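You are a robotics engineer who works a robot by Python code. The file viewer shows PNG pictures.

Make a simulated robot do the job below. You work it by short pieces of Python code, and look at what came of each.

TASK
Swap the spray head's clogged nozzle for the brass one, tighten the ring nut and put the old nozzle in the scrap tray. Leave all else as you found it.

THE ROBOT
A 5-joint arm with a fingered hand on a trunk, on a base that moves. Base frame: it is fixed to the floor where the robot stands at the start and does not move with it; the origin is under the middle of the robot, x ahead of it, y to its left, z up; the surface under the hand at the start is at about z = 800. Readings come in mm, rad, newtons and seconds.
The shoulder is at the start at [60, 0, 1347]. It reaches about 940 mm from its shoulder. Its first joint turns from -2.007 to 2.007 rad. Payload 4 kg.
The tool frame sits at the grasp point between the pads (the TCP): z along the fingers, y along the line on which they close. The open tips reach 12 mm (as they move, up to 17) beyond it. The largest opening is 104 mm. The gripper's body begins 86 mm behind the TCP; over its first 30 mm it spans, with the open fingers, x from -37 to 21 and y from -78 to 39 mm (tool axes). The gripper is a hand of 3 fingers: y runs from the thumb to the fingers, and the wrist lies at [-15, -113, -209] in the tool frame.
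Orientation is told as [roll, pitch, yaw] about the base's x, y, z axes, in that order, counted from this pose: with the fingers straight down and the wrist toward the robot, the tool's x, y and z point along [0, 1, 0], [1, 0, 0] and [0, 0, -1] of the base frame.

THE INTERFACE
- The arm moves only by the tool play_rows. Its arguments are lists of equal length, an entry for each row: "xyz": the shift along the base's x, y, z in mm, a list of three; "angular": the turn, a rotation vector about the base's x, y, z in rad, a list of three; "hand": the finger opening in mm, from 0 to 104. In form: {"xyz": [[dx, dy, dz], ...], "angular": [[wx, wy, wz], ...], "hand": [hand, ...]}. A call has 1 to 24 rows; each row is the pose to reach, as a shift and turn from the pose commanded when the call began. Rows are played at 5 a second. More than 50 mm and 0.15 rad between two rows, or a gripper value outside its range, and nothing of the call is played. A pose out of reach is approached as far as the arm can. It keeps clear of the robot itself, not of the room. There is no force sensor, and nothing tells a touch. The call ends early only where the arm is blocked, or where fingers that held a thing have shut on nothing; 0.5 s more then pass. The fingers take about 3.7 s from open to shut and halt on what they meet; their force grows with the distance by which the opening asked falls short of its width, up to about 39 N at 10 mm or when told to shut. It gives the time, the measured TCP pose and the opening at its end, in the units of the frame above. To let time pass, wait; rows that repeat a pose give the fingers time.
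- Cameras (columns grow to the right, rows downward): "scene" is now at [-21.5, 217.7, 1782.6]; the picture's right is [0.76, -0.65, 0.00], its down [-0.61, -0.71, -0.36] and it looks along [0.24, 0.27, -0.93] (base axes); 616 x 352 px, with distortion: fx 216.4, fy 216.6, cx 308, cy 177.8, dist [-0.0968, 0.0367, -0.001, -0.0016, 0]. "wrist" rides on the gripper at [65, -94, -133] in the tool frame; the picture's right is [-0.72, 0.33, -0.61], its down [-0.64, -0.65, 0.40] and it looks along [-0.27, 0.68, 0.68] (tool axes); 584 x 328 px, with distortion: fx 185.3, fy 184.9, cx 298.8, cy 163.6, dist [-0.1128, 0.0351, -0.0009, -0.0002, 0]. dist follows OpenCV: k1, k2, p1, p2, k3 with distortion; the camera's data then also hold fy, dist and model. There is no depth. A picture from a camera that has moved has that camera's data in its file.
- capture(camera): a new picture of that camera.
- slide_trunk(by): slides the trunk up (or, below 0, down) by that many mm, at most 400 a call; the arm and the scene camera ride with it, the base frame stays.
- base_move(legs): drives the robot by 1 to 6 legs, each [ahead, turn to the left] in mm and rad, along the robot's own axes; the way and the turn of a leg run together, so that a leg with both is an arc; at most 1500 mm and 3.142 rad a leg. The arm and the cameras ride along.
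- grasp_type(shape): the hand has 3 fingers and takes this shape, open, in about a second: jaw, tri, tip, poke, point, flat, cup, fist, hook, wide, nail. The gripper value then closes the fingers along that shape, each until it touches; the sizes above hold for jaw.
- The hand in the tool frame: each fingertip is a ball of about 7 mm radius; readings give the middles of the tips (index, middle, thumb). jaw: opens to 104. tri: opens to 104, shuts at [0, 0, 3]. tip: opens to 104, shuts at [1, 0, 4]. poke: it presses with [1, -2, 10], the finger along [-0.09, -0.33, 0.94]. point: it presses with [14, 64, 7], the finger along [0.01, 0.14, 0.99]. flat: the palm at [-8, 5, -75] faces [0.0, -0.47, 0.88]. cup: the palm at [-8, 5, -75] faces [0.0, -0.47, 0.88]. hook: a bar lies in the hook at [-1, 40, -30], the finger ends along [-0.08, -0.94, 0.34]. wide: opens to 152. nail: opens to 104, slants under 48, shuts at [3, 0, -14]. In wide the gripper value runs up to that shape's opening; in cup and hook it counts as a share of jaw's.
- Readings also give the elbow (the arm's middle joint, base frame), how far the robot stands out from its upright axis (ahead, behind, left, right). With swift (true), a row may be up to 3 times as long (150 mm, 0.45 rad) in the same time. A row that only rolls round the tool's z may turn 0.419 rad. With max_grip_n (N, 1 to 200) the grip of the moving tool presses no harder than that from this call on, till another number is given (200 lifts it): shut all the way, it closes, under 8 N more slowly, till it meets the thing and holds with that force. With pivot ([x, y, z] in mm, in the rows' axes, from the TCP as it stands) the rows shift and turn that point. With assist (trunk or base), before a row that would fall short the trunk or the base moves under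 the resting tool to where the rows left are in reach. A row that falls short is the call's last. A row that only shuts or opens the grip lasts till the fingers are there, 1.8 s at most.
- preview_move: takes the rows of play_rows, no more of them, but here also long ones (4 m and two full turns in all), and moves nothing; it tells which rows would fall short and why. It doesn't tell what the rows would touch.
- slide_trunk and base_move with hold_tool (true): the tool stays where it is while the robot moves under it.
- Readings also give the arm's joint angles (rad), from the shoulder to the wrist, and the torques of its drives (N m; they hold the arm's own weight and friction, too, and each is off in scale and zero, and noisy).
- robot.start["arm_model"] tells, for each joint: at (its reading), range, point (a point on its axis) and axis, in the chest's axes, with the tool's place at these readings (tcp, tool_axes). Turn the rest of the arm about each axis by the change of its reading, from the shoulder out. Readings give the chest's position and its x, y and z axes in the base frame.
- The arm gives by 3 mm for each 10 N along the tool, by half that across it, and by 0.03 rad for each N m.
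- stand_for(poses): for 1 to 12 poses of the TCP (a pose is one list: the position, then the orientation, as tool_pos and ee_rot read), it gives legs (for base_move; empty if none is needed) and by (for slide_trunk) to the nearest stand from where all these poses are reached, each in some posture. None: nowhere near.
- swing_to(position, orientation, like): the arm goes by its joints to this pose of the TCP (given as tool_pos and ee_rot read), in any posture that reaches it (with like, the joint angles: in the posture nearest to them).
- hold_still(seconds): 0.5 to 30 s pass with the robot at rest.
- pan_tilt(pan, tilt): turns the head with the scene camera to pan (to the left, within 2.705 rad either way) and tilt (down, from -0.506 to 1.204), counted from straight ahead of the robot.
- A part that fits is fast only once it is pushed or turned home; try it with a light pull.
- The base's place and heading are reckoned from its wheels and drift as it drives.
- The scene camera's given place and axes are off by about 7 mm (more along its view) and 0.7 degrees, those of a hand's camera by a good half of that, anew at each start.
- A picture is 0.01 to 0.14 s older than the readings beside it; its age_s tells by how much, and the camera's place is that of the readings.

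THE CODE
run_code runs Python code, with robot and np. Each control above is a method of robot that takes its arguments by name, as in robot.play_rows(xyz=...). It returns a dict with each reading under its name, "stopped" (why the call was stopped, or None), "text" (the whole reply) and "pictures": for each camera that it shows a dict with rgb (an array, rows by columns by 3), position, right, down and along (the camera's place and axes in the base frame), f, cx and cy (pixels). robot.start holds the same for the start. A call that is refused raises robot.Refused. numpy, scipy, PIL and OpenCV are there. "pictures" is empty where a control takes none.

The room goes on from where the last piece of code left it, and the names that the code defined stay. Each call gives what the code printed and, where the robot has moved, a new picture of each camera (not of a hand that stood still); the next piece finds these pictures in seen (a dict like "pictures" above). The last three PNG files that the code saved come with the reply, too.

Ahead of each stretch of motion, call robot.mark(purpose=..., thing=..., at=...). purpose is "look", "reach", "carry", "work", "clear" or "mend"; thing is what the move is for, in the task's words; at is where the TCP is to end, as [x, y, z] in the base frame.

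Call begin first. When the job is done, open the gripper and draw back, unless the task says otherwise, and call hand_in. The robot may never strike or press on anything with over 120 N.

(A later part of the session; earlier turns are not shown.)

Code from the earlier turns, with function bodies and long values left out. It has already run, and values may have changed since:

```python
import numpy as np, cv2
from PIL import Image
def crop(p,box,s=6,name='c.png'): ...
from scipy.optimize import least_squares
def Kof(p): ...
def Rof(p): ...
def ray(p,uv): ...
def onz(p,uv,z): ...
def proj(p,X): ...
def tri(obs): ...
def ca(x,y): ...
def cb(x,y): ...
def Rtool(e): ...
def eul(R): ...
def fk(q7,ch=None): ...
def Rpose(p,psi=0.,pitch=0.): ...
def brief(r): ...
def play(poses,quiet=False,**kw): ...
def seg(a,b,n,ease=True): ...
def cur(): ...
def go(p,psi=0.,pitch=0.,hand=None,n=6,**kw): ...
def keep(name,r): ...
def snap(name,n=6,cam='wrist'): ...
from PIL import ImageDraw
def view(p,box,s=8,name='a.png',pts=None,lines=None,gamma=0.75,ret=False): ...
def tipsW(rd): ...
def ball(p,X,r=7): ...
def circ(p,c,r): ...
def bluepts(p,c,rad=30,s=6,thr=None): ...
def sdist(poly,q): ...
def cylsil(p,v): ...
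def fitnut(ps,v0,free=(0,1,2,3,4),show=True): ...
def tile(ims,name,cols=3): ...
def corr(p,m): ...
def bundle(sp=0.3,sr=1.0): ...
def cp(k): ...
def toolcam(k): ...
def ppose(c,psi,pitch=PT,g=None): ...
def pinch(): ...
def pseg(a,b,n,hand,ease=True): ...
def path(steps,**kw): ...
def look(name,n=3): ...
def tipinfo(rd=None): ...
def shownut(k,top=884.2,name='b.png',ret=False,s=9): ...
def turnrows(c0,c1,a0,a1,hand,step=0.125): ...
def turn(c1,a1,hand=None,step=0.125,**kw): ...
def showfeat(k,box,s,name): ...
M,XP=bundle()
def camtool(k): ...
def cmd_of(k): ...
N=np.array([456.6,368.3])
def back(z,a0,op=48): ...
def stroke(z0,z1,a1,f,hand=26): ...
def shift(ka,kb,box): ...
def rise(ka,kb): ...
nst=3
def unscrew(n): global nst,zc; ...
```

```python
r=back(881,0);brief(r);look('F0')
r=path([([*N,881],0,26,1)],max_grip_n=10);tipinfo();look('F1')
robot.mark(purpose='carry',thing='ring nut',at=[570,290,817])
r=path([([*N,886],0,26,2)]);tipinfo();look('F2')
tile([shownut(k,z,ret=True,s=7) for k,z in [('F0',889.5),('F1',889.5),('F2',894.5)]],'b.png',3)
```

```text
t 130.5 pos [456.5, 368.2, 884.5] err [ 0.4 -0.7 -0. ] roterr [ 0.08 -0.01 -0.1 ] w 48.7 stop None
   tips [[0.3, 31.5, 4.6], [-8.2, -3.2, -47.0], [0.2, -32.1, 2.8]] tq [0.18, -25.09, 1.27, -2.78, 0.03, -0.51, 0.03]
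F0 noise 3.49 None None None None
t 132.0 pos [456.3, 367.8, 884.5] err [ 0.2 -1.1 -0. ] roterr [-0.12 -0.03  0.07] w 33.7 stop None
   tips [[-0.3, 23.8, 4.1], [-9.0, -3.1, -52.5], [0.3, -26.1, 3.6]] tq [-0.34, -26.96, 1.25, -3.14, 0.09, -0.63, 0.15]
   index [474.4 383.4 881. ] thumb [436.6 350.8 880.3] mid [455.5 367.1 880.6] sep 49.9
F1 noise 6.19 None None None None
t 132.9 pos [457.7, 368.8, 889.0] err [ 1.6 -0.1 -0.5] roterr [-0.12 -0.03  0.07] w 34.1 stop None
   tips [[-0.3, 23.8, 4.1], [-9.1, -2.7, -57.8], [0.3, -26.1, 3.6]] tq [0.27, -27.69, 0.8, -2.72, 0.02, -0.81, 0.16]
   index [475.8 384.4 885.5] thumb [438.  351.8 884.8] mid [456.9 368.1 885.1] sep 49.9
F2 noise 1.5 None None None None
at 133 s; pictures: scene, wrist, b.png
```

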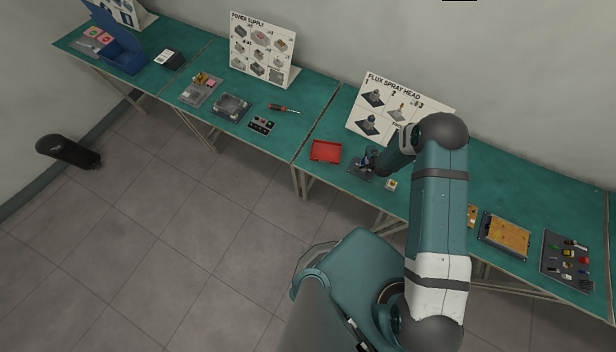

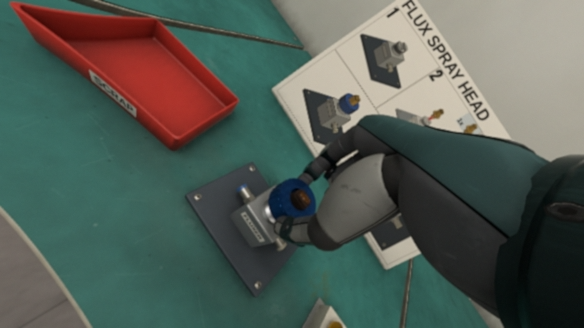

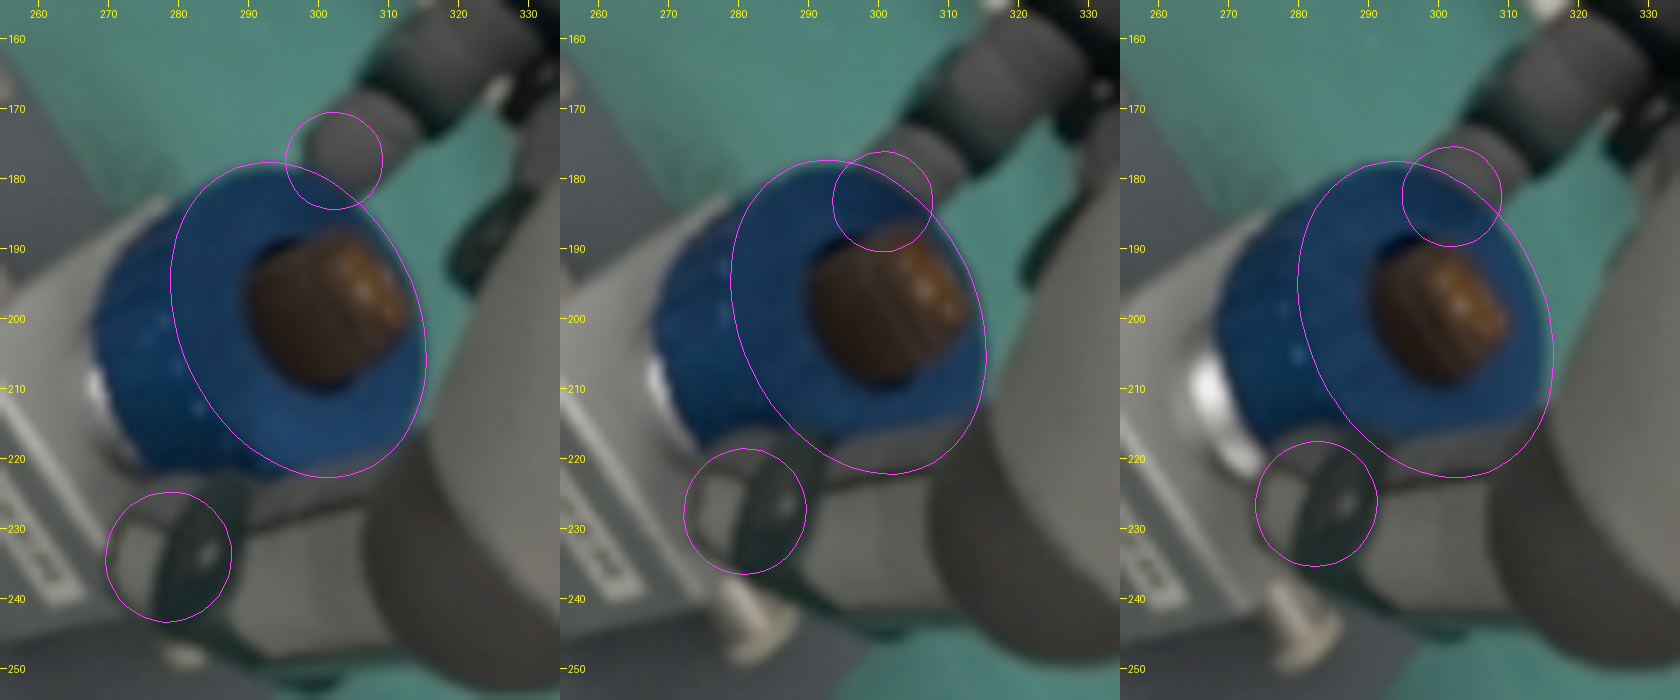

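```python
print('seam',onz(cp('W1'),(376,245),803),onz(cp('W1'),(360,325),803),'card BR',onz(cp('W1'),(349,256),803),proj(cp('W2'),[565,288,803]),proj(cp('W0'),[565,288,803]))
SP=np.array([565,288.])
r=path([([*N,920],0,26,5),([520,322,915],0,26,4),([*SP,870],0,26,4),([*SP,822],0,26,5)]);tipinfo();p=look('F3')
view(p,(240,150,350,260),9,'b.png',lines=[circ(p,[*SP,830.5],20),circ(p,[*SP,803],20)])
```

```text
seam [847.506 165.505 803.   ] [636.58   81.382 803.   ] card BR [699.566 197.83  803.   ] [[333.592 232.552]] [[259.784 234.345]]
t 136.8 pos [565.0, 289.1, 824.3] err [ 0.4  0.6 -1.2] roterr [ 0.05  0.03 -0.13] w 33.7 stop None
   tips [[-0.3, 23.8, 4.1], [-9.1, -1.8, -59.2], [0.3, -26.1, 3.6]] tq [0.28, -28.0, 1.49, -3.24, 0.05, -0.64, 0.16]
   index [586.2 300.1 820.8] thumb [541.9 277.1 820. ] mid [564.1 288.6 820.4] sep 49.9
F3 noise 3.59 None None None None
at 137 s; pictures: scene, wrist, b.png
```

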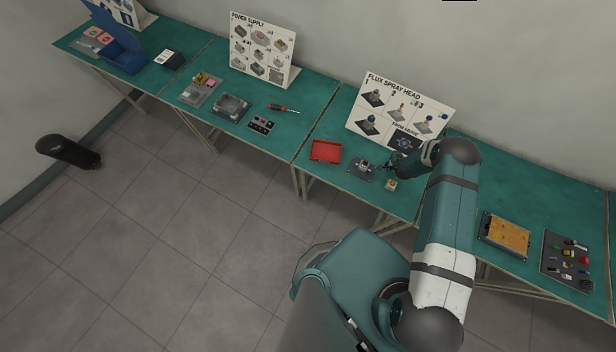

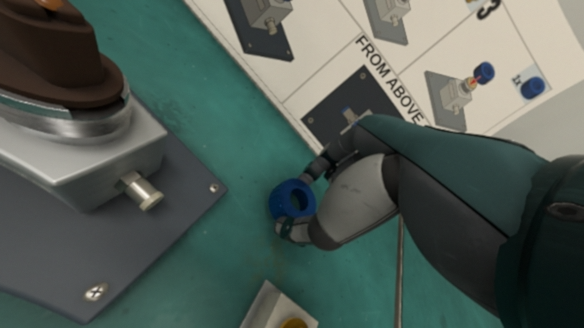

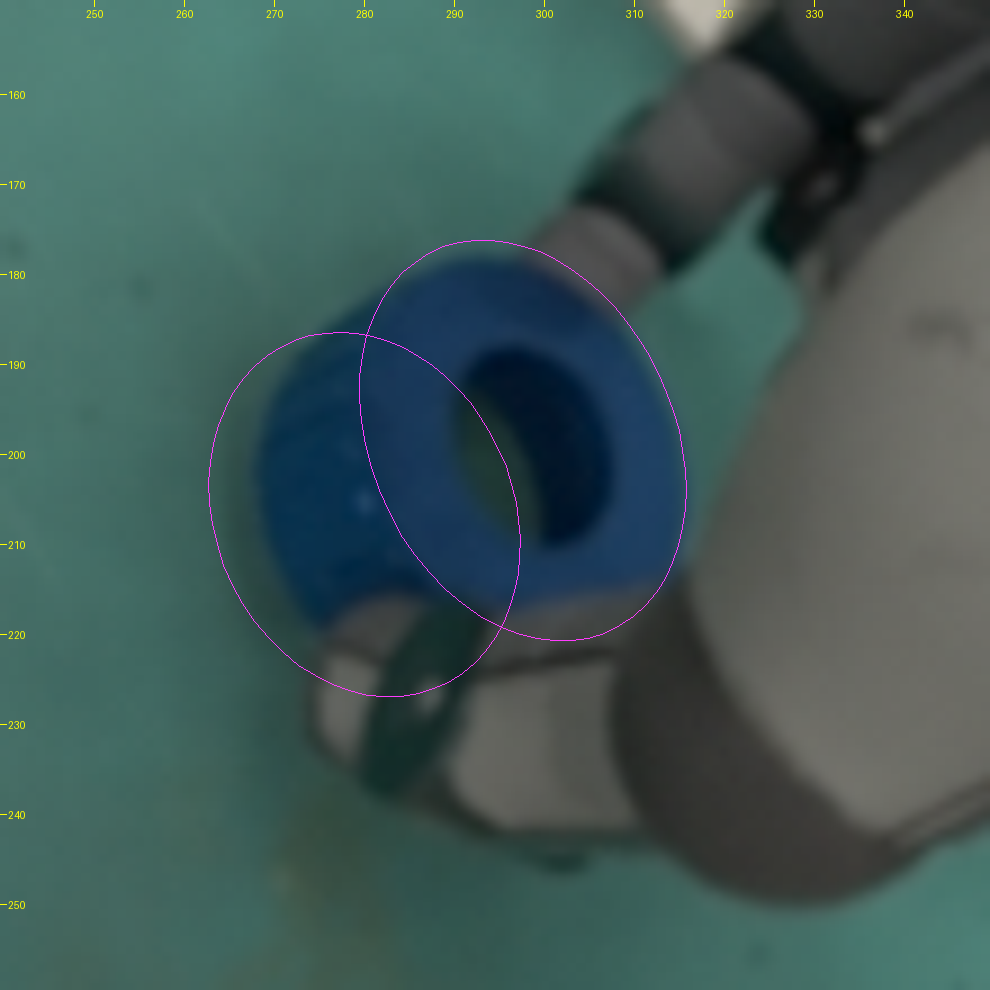

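```python
r=path([([*SP,813],0,26,3)]);tipinfo();p=look('F4')
view(p,(0,0,240,328),4,'a.png',pts=proj(p,[XP[n] for n in XP]))
tile([view(cp(k),(250,160,340,250),7,ret=True) for k in ['F3','F4']],'b.png')
print(shift('F3','F4',(266,180,314,214)),p['position'],cp('F3')['position'])
```

```text
t 137.8 pos [567.4, 288.0, 815.8] err [ 2.8 -0.5 -0.7] roterr [-0.05 -0.03 -0.14] w 33.7 stop None
   tips [[-0.3, 23.8, 4.1], [-9.1, -1.8, -59.2], [0.3, -26.1, 3.6]] tq [0.05, -27.28, 1.34, -3.12, 0.01, -0.63, 0.06]
   index [588.6 299.  812.3] thumb [544.3 276.  811.5] mid [566.5 287.5 811.9] sep 49.9
F4 noise 3.8 None None None None
(array([ 0.06, -0.  ]), np.float64(3.1)) [454.65  301.296 938.78 ] [453.459 299.382 948.084]
at 138 s; pictures: scene, wrist, a.png, b.png
```

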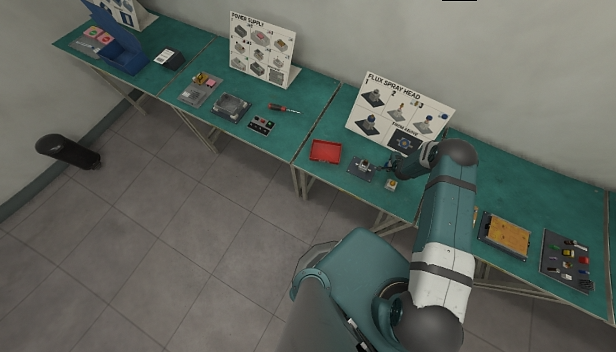

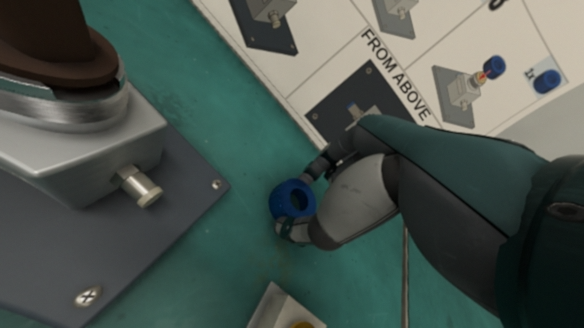

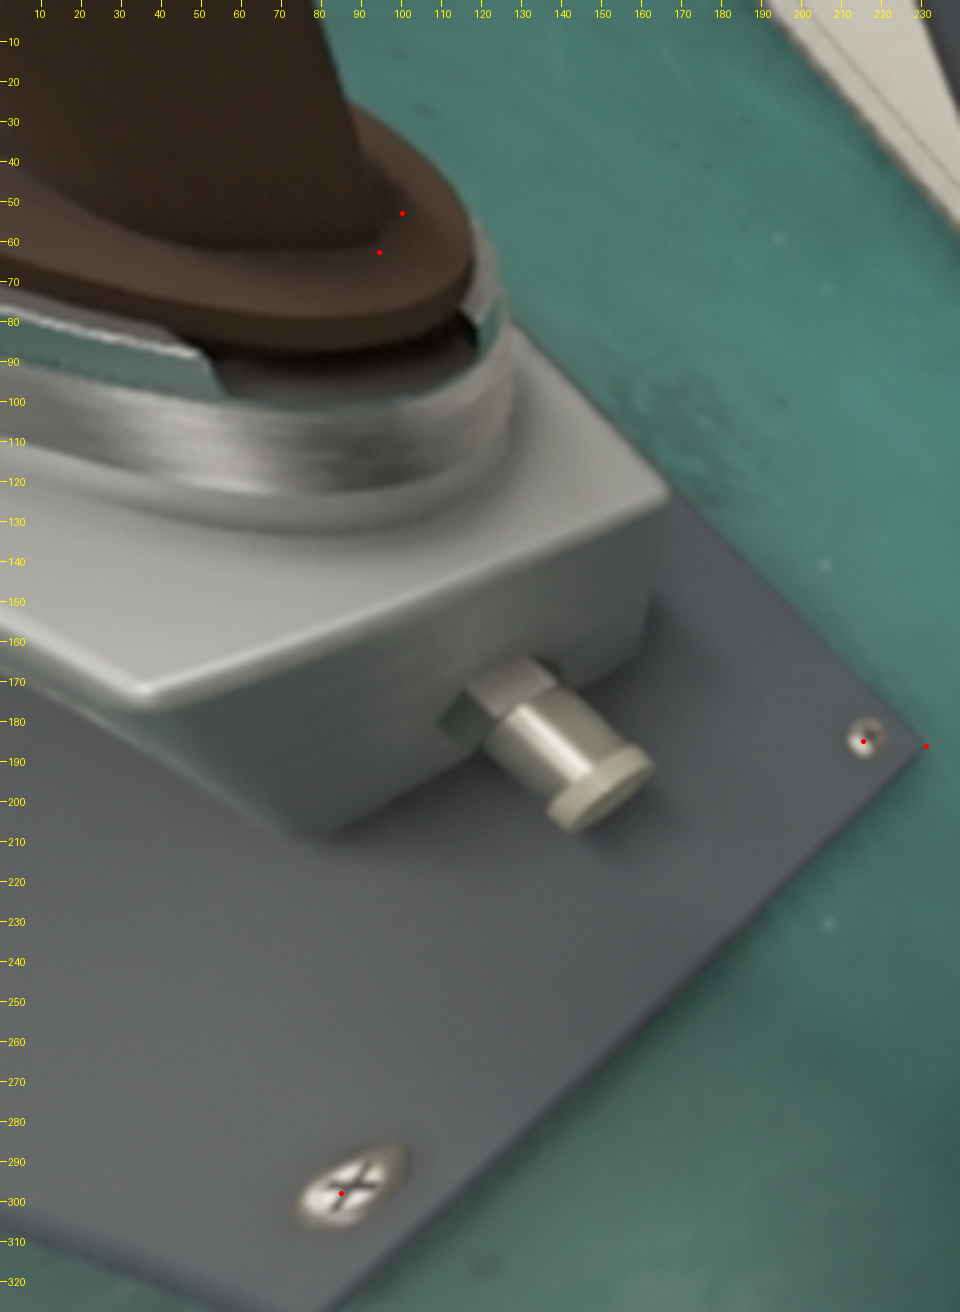

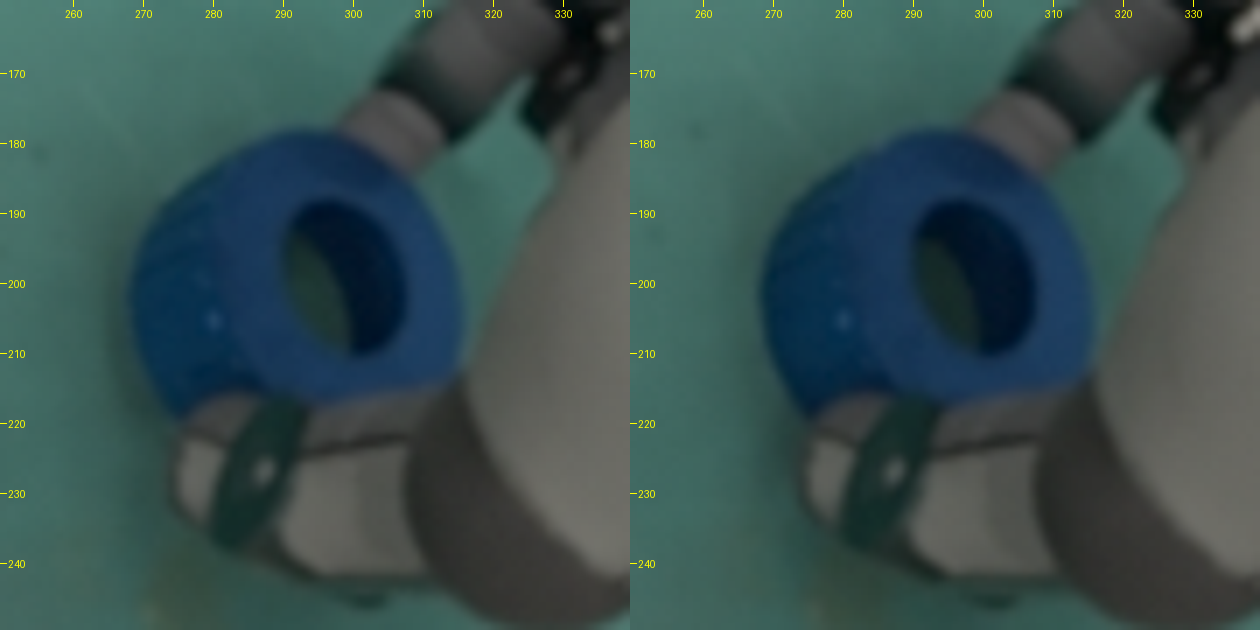

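```python
r=path([([*SP,811.8],0,26,1)]);look('F5')
robot.mark(purpose='clear',thing='ring nut',at=[560,284,880])
r=path([([*SP,811.8],0,48,1)]);look('F6')
r=path([([*SP,845],0,48,3),([558,283,876],0,48,3)]);p=look('F7',6)
print(shift('F4','F5',(266,180,314,214)),shift('F5','F6',(266,180,300,214)),shift('F4','F5',(130,160,230,210)),shift('F5','F6',(130,160,230,210)))
u=proj(p,[499.7,216,840])[0].astype(int);print(u)
view(p,(u[0]-45,max(0,min(u[1]-40,248)),u[0]+45,min(328,u[1]+40)),11,'a.png')
```

```text
t 138.2 pos [565.3, 287.8, 814.2] err [ 0.7 -0.7 -1.1] roterr [ 0.08 -0.15 -0.13] w 33.7 stop None
   tips [[-0.3, 23.8, 4.1], [-9.1, -1.8, -59.2], [0.3, -26.1, 3.6]] tq [0.25, -27.39, 1.31, -3.15, 0.05, -0.6, 0.06]
F5 noise 2.31 None None None None
t 139.3 pos [565.4, 287.8, 814.2] err [ 0.8 -0.7 -1.1] roterr [ 0.08 -0.15 -0.13] w 47.5 stop None
   tips [[-0.7, 30.8, 3.9], [-8.3, -3.8, -49.7], [0.5, -31.9, 2.6]] tq [0.04, -27.05, 0.9, -3.48, 0.08, -0.56, 0.12]
F6 noise 2.11 None None None None
t 140.9 pos [558.9, 282.6, 878.8] err [ 1.3 -0.9 -0.7] roterr [ 0.08 -0.15 -0.02] w 47.9 stop None
   tips [[-0.7, 30.8, 3.9], [-9.1, -4.7, -48.2], [0.5, -31.9, 2.6]] tq [-0.74, -26.83, 1.0, -3.36, 0.06, -0.55, 0.16]
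F7 noise 1.36 None None None None
(array([ 0.14, -0.04]), np.float64(1.3)) (array([-0.12,  0.  ]), np.float64(1.7)) (array([ 0.87, -2.63]), np.float64(2.8)) (array([-0.15,  0.02]), np.float64(1.1))
[262 314]
at 141 s; pictures: scene, wrist, a.png
```

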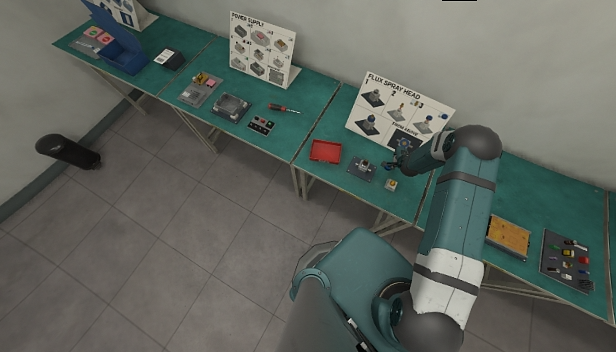

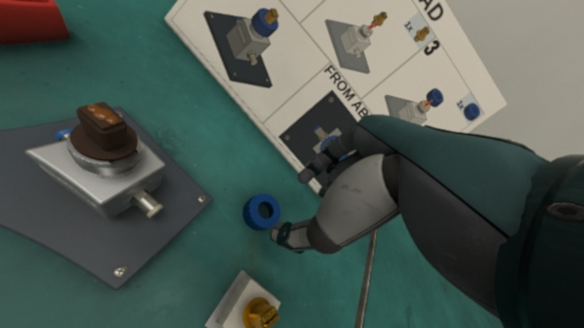

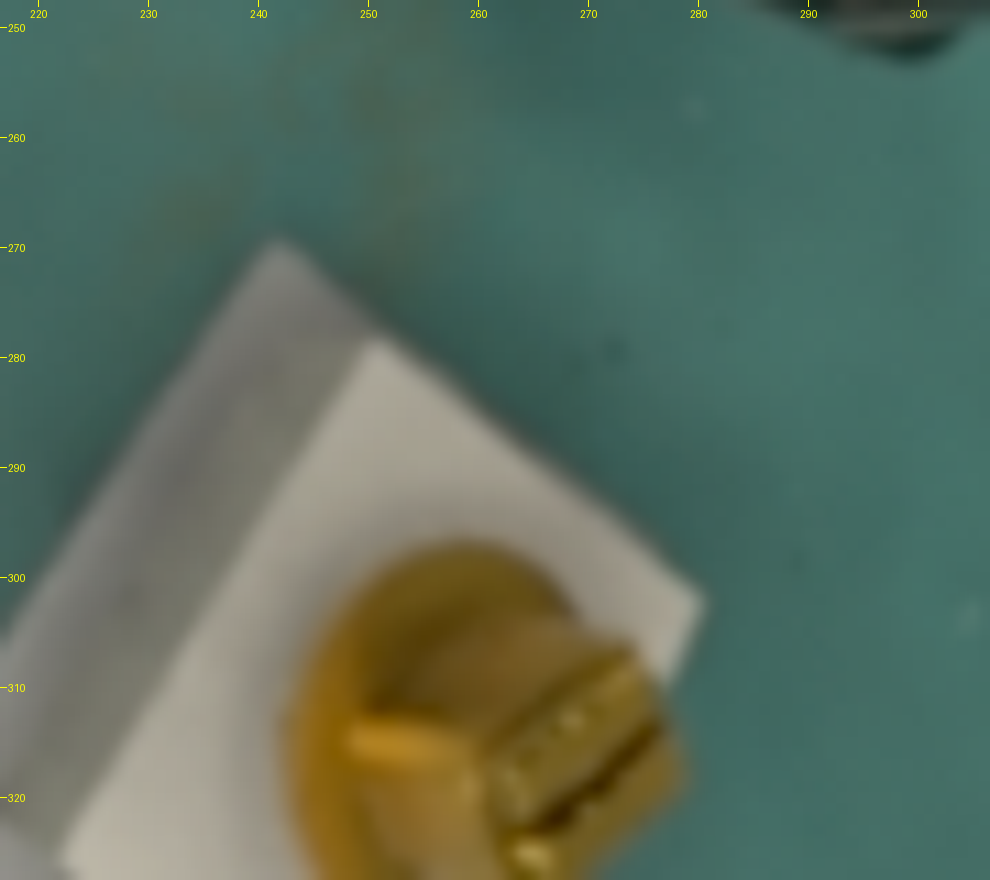

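```python
def top(p,c,z,half=25,s=10,gamma=0.7,lines=None):
    g=(np.arange(2*half*s)+.5)/s-half
    X,Y=np.meshgrid(c[0]+g,c[1]-g)
    uv=proj(p,np.c_[X.ravel(),Y.ravel(),np.full(X.size,z)]).reshape(*X.shape,2).astype(np.float32)
    a=cv2.remap(p['rgb'],uv[...,0],uv[...,1],cv2.INTER_CUBIC);im=Image.fromarray((255*(a/255.)**gamma).astype(np.uint8));d=ImageDraw.Draw(im)
    h=half*s
    for k in range(-half,half+1,5):d.line([(h+k*s,0),(h+k*s,8)],fill='yellow');d.line([(0,h+k*s),(8,h+k*s)],fill='yellow')
    d.line([(h-5,h),(h+5,h)],fill='red');d.line([(h,h-5),(h,h+5)],fill='red')
    if lines:
        for a_ in lines:d.line([(h-h*np.cos(np.radians(a_)),h+h*np.sin(np.radians(a_))),(h+h*np.cos(np.radians(a_)),h-h*np.sin(np.radians(a_)))],fill=(0,255,255))
    return im
B=(XP['tFR']+XP['tBL'])[:2]/2;print(B)
print(tri([(cp('W1'),np.array((308.5,297.3))),(cp('W2'),np.array((365.5,299.5))),(cp('F7'),np.array((270.3,318.8)))]))
tile([top(cp(k),B,854) for k in ['W1','W2','F7']]+[top(cp(k),N,899) for k in ['W2','W3','F7']],'a.png')
view(cp('F7'),(50,85,170,205),9,'b.png')
view(cp('F3'),(0,0,170,150),7,'c.png')
```

```text
[499.782 216.012]
(array([498.766, 215.635, 853.085]), [array([-0.4, -0. ]), array([0.6, 0.2]), array([-0. , -0.4])])
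at 141 s; pictures: a.png, b.png, c.png
```

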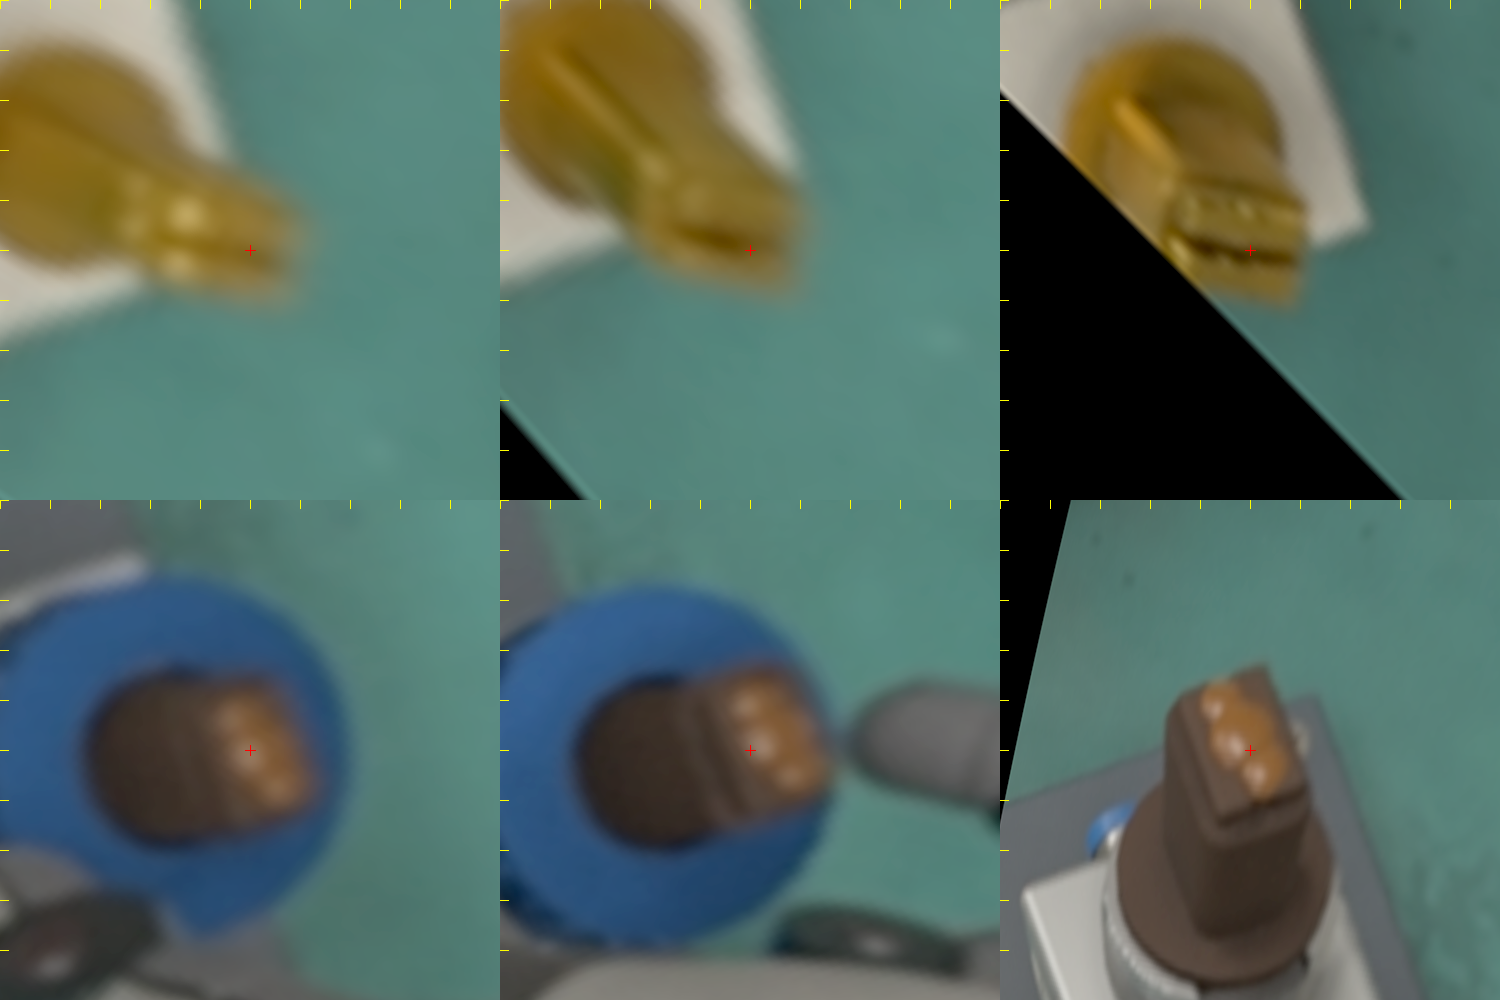

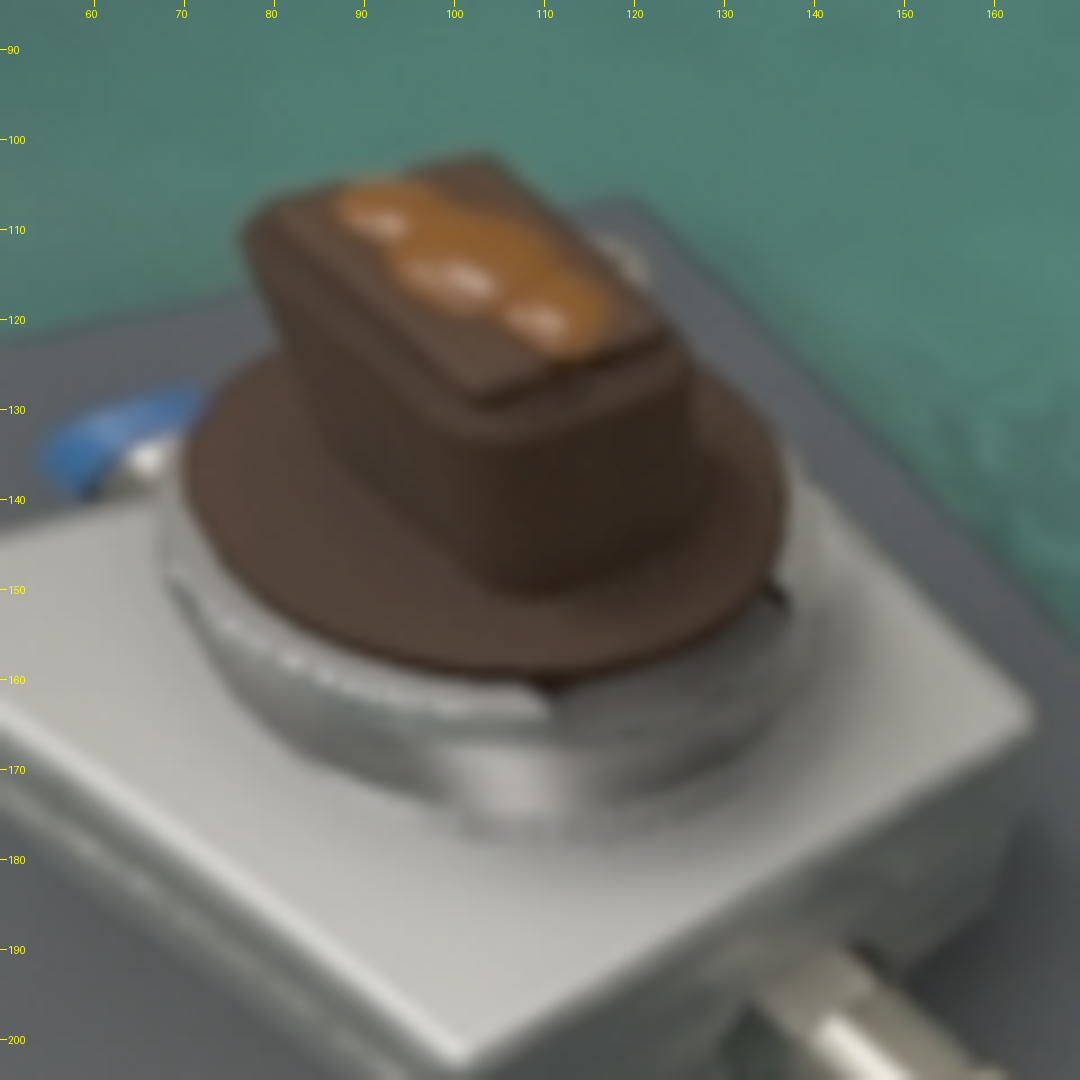

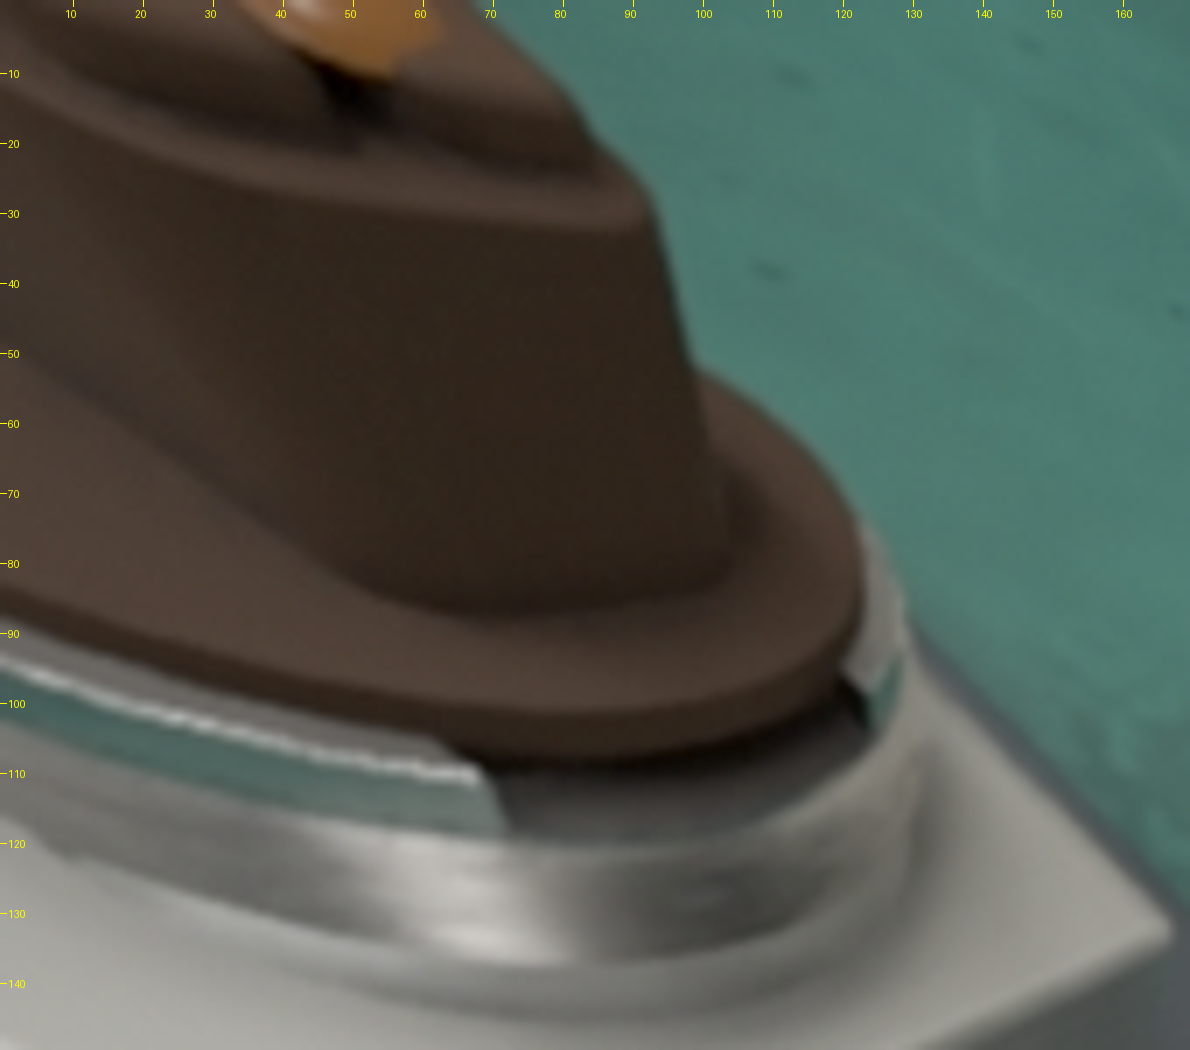

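```python
def fitcirc(p,uvs,c):
    def f(v):
        P=np.array([onz(p,u,v[0])[:2] for u in uvs]);return np.r_[np.linalg.norm(P-c-v[2:],axis=1)-v[1],v[2:]*0.05]
    s=least_squares(f,[870,12,0,0]);return s.x.round(2),np.std(s.fun).round(2)
NA=np.array([455.9,368.35])
print('flange F7',fitcirc(cp('F7'),[(70,136),(136.5,140),(105,158.3),(90,155.5),(78,147.5),(125,155.5),(133,148.5),(75,127),(131,128)],NA))
print('flange F3',fitcirc(cp('F3'),[(0,83),(30,92),(60,99.5),(80,101),(100,99),(115,92),(122.5,80),(118,66),(108,57)],NA))
print('boss F3',fitcirc(cp('F3'),[(0,94),(20,100.5),(45,107),(66,110),(124,98),(128,89),(125,78)],NA))
print('slot floor F3',fitcirc(cp('F3'),[(0,102),(30,110.5),(72,119),(90,119),(105,116),(118,110),(127,100)],NA))
print('brass flange F7',fitcirc(cp('F7'),[(242,317),(245.5,327),(245,304.5),(251,298.5),(259,296.3),(265,298.5),(269,303.5)],B))
print('slot edges',[onz(cp('F3'),u,875).round(1) for u in [(62,105),(67.5,110),(119.5,94.5),(123,99)]])
print('body top',[onz(cp('F7'),u,z).round(1) for u in [(100.5,202),(164,164)] for z in (852,856)])
view(cp('F2'),(0,0,260,170),5,'a.png');view(cp('W1'),(60,40,240,180),6,'b.png')
print(fitnut([cp('F7')],[565,288,820,19,19.6],free=(0,1),show=False))
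```

```text
flange F7 (array([883.31,  12.26,  -0.53,  -2.69]), np.float64(0.21))
flange F3 (array([879.55,  13.15,   0.53,  -0.97]), np.float64(0.12))
boss F3 (array([874.95,  14.38,   0.79,  -0.22]), np.float64(0.06))
slot floor F3 (array([871.5 ,  14.43,   0.56,  -0.68]), np.float64(0.11))
brass flange F7 (array([1001.6,   95.5,   -0. ,   -0. ]), np.float64(0.0))
slot edges [array([453.1, 356. , 875. ]), array([453.6, 354.2, 875. ]), array([467.1, 360.7, 875. ]), array([467.5, 358.7, 875. ])]
body top [array([443.2, 342.2, 852. ]), array([443.3, 340.9, 856. ]), array([482.8, 356.2, 852. ]), array([481.8, 354.6, 856. ])]
(array([565.75 , 287.242, 820.   ,  19.   ,  19.6  ]), np.float64(0.7417133451731718))
at 141 s; pictures: a.png, b.png
```

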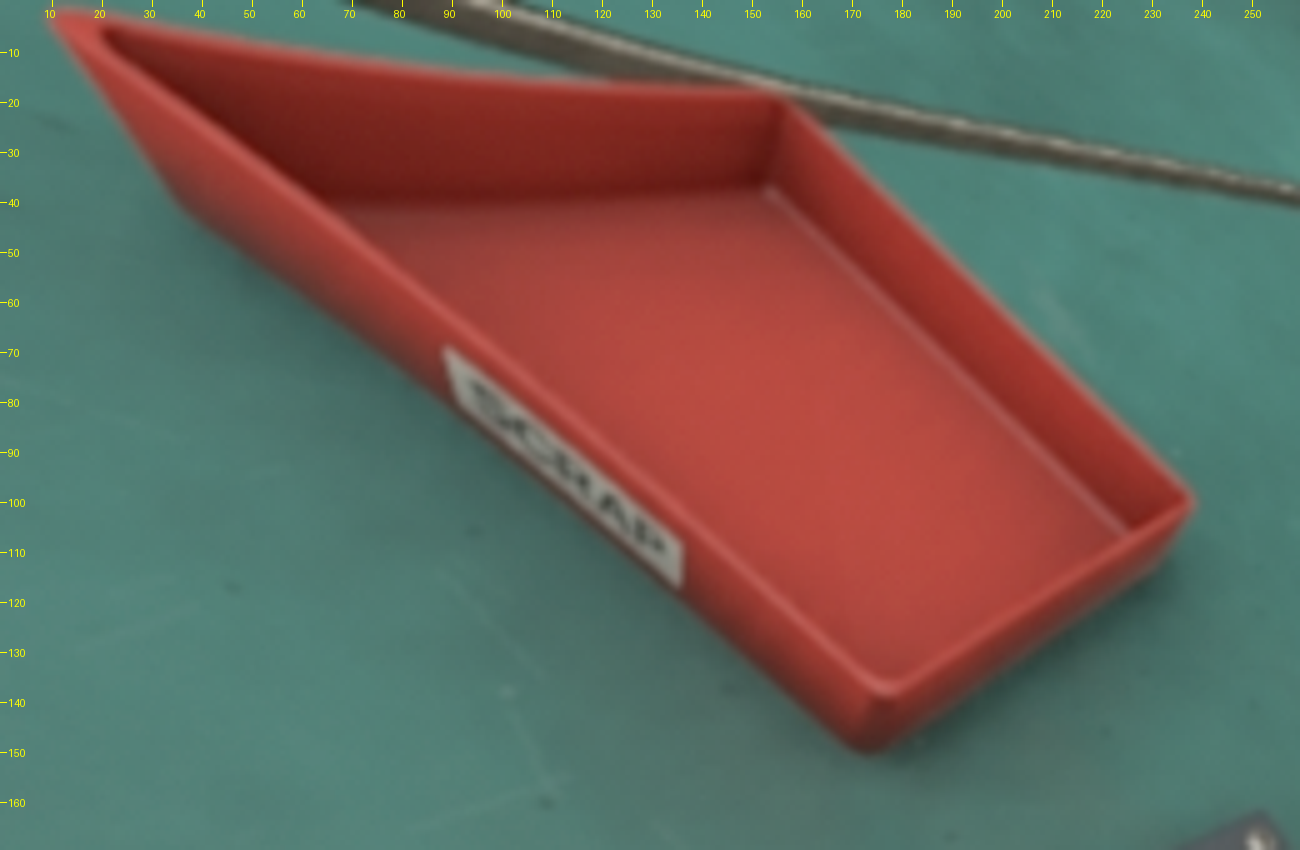

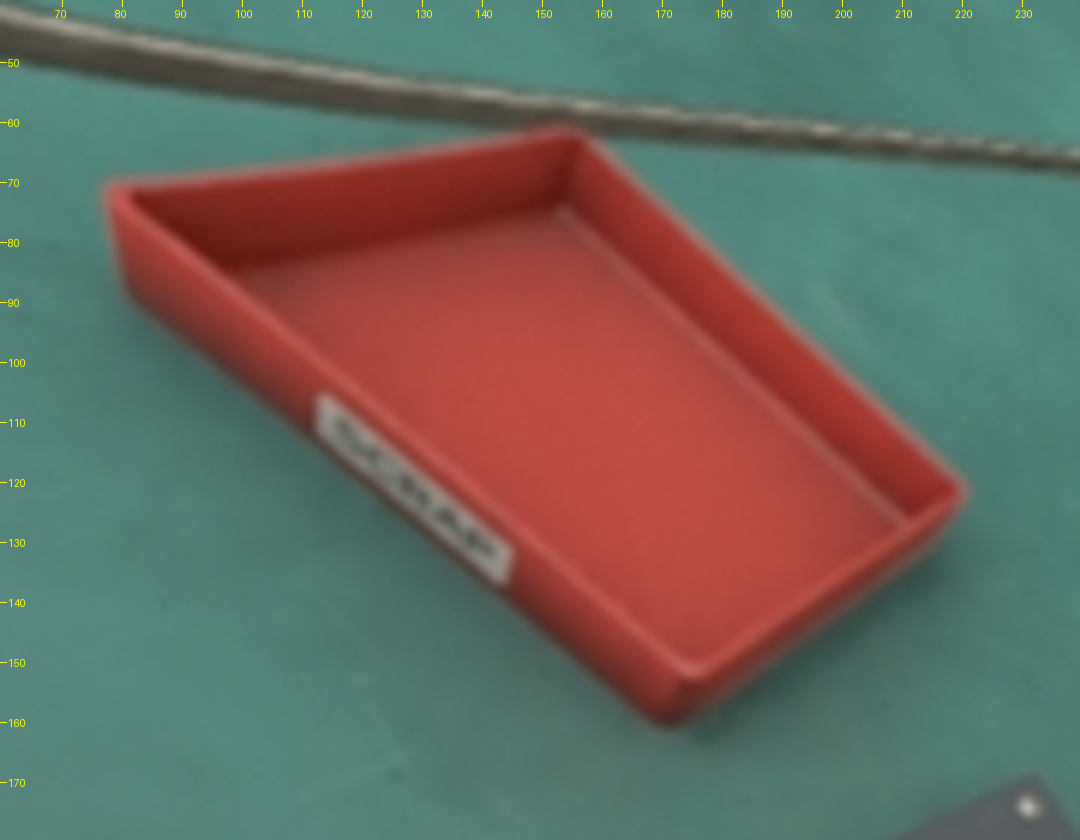

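```python
TR=[tri([(cp('F2'),np.array(a)),(cp('W1'),np.array(b))])[0] for a,b in [((13,3.5),(79,71)),((156,18),(155.5,61)),((237,99.5),(219.7,121.3)),((177,138),(175,151.7))]]
print(np.round(TR,1),np.mean(TR,0))
def psi_for(c,yaw):
    f=lambda a:np.degrees(np.arctan2(*ppose(c,a[0])[1][[1,0],1]))-yaw
    return np.degrees(least_squares(f,[0.01],diff_step=1e-3,bounds=(-0.85,0.85)).x[0])
d1=XP['cBL']-XP['cFL']+XP['cBR']-XP['cFR'];d2=XP['cFL']-XP['cFR']+XP['cBL']-XP['cBR']
YAW=(np.degrees(np.arctan2(d1[1],d1[0]))+np.degrees(np.arctan2(d2[1],d2[0]))-90)/2
PS=psi_for([*N,889.5],YAW);print(YAW,PS)
robot.mark(purpose='reach',thing='clogged nozzle',at=[456.6,368.3,893])
r=path([([520,318,925],-8,30,4),([*N,925],PS,30,5),([*N,889.5],PS,30,4)]);tipinfo();p=look('O0')
def boxl(p,c,z,yaw,a=6.3,b=7.5):
    u=np.array([np.cos(np.radians(yaw)),np.sin(np.radians(yaw))]);v=np.array([-u[1],u[0]])
    return proj(p,[[*(c+i*a*u+j*b*v),z] for i,j in [(1,1),(1,-1),(-1,-1),(-1,1),(1,1)]])
def shownoz(k,c,ztop,yaw,name='b.png',ret=False,s=10,box=(260,160,340,245)):
    p=cp(k);return view(p,box,s,name,lines=[boxl(p,c,ztop-1.5,yaw),circ(p,[*c,ztop-20.5],13)],ret=ret)
shownoz('O0',N,899,YAW)
```

```text
[[299.7 577.1 833.8]
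 [382.5 649.  828.7]
 [469.3 529.8 829.9]
 [384.7 459.8 839. ]] [384.037 553.921 832.831]
19.71207806132182 -20.024400394626483
t 143.8 pos [457.6, 368.3, 891.8] err [ 1.1  0.4 -1.1] roterr [-0.1   0.08 -0.06] w 30.8 stop None
   tips [[0.6, 21.9, 5.0], [-9.5, -3.7, -47.8], [0.0, -22.7, 2.8]] tq [0.08, -25.41, 1.19, -2.1, 0.03, -0.67, 0.06]
   index [477.7 377.6 887.7] thumb [436.  361.4 888.6] mid [456.8 369.5 888.1] sep 44.7
O0 noise 6.01 None None None None
at 144 s; pictures: scene, wrist, b.png
```

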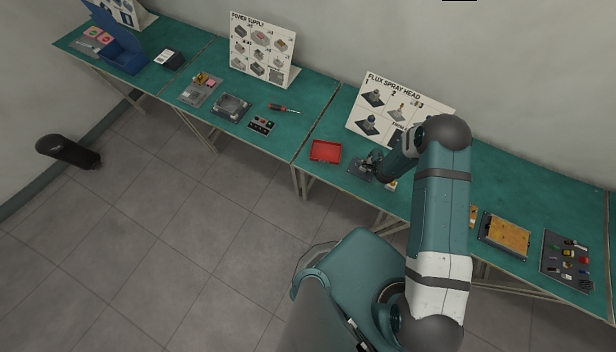

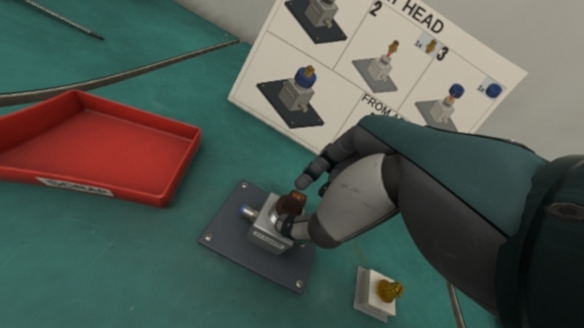

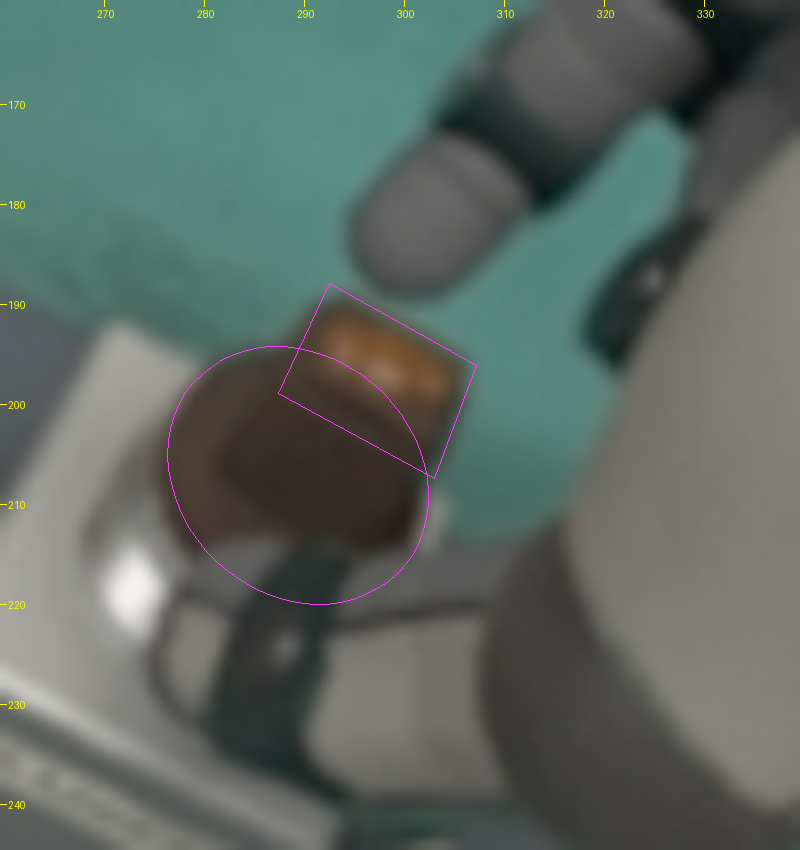

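```python
r=path([([*N,889.5],PS,0,1)],max_grip_n=10);tipinfo();look('O1',6)
if r['width']>5:
    robot.mark(purpose='carry',thing='clogged nozzle',at=[384,554,842])
    r=path([([*N,897],PS,0,3)]);tipinfo();look('O2',6)
    tile([shownoz('O1',N,899,YAW,ret=True,s=8),shownoz('O2',N,906.5,YAW,ret=True,s=8)],'b.png')
```

```text
t 145.5 pos [457.6, 368.1, 891.8] err [ 1.1  0.2 -1.1] roterr [-0.1   0.08 -0.06] w 6.1 stop None
   tips [[1.2, 8.0, 4.2], [-8.6, -3.1, -51.5], [-0.3, -12.4, 2.7]] tq [-0.17, -25.77, 1.13, -2.16, 0.05, -0.62, 0.12]
   index [464.4 373.  888.3] thumb [445.8 364.4 888.8] mid [455.1 368.7 888.6] sep 20.5
O1 noise 1.44 None None None None
t 146.5 pos [458.2, 365.8, 899.5] err [ 1.7 -2.1 -0.9] roterr [-0.03 -0.13  0.05] w 5.7 stop None
   tips [[1.2, 8.0, 4.2], [-8.3, -2.1, -59.1], [-0.3, -12.4, 2.7]] tq [-0.14, -25.66, 1.52, -2.23, -0.01, -0.62, 0.05]
   index [465.  370.7 896. ] thumb [446.4 362.1 896.5] mid [455.7 366.4 896.3] sep 20.5
O2 noise 5.3 None None None None
at 147 s; pictures: scene, wrist, b.png
```

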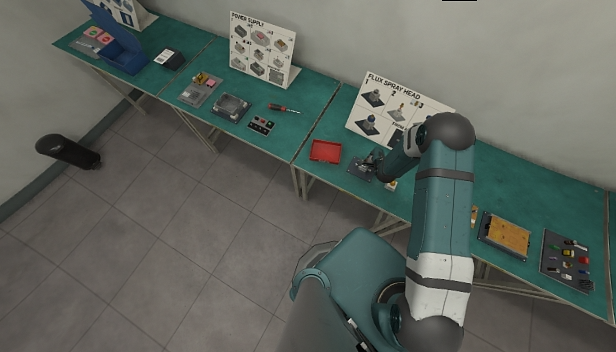

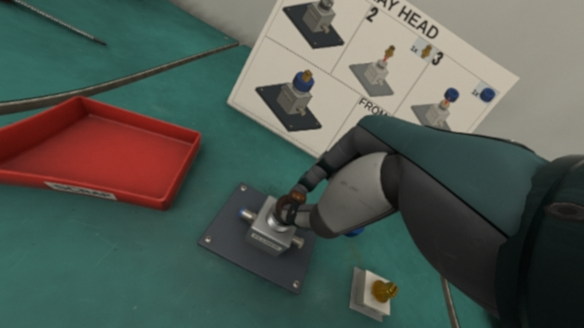

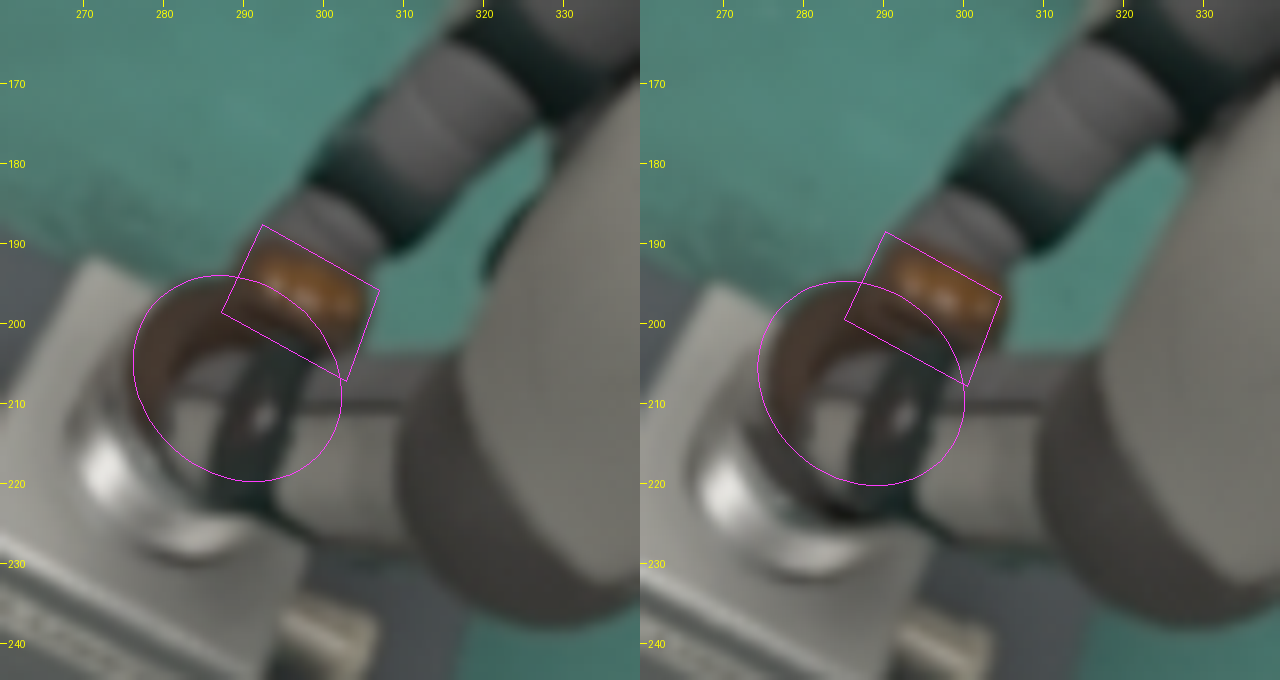

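```python
r=path([([*N,910],PS,0,3)]);look('O3',6)
r=path([([*N,930],PS,0,2),([400,520,915],22,0,9),([386,552,846],32,0,6)]);tipinfo();p=look('O4')
tile([shownoz('O3',N,919.5,YAW,ret=True,s=8),view(p,(260,160,340,245),8,ret=True)],'b.png')
```

```text
t 147.6 pos [457.4, 367.9, 913.0] err [ 0.9  0.  -0.4] roterr [-0.03 -0.13  0.05] w 5.7 stop None
   tips [[1.2, 8.0, 4.2], [-8.3, -2.1, -59.1], [-0.3, -12.4, 2.7]] tq [-0.18, -26.0, 0.96, -2.43, 0.02, -0.6, 0.08]
O3 noise 1.58 None None None None
Traceback (most recent call last):
  File "code33", line 3, in <module>
    r=path([([*N,930],PS,0,2),([400,520,915],22,0,9),([386,552,846],32,0,6)]);tipinfo();p=look('O4')
  File "code12", line 22, in path
    r=play(rows,**kw);C['psi'],C['pitch']=a[1],a[2];return r
  File "code4", line 13, in play
    r=robot.play_rows(xyz=[[float(v) for v in p-C['p']] for p,R,h in ch],angular=[[float(v) for v in Rot.from_matrix(R@C['R'].T).as_rotvec()] for p,R,h in ch],hand=[float(h) for p,R,h in ch],**kw)
Refused: row 6 steps farther than a row can; nothing moved
at 148 s; pictures: scene, wrist
```

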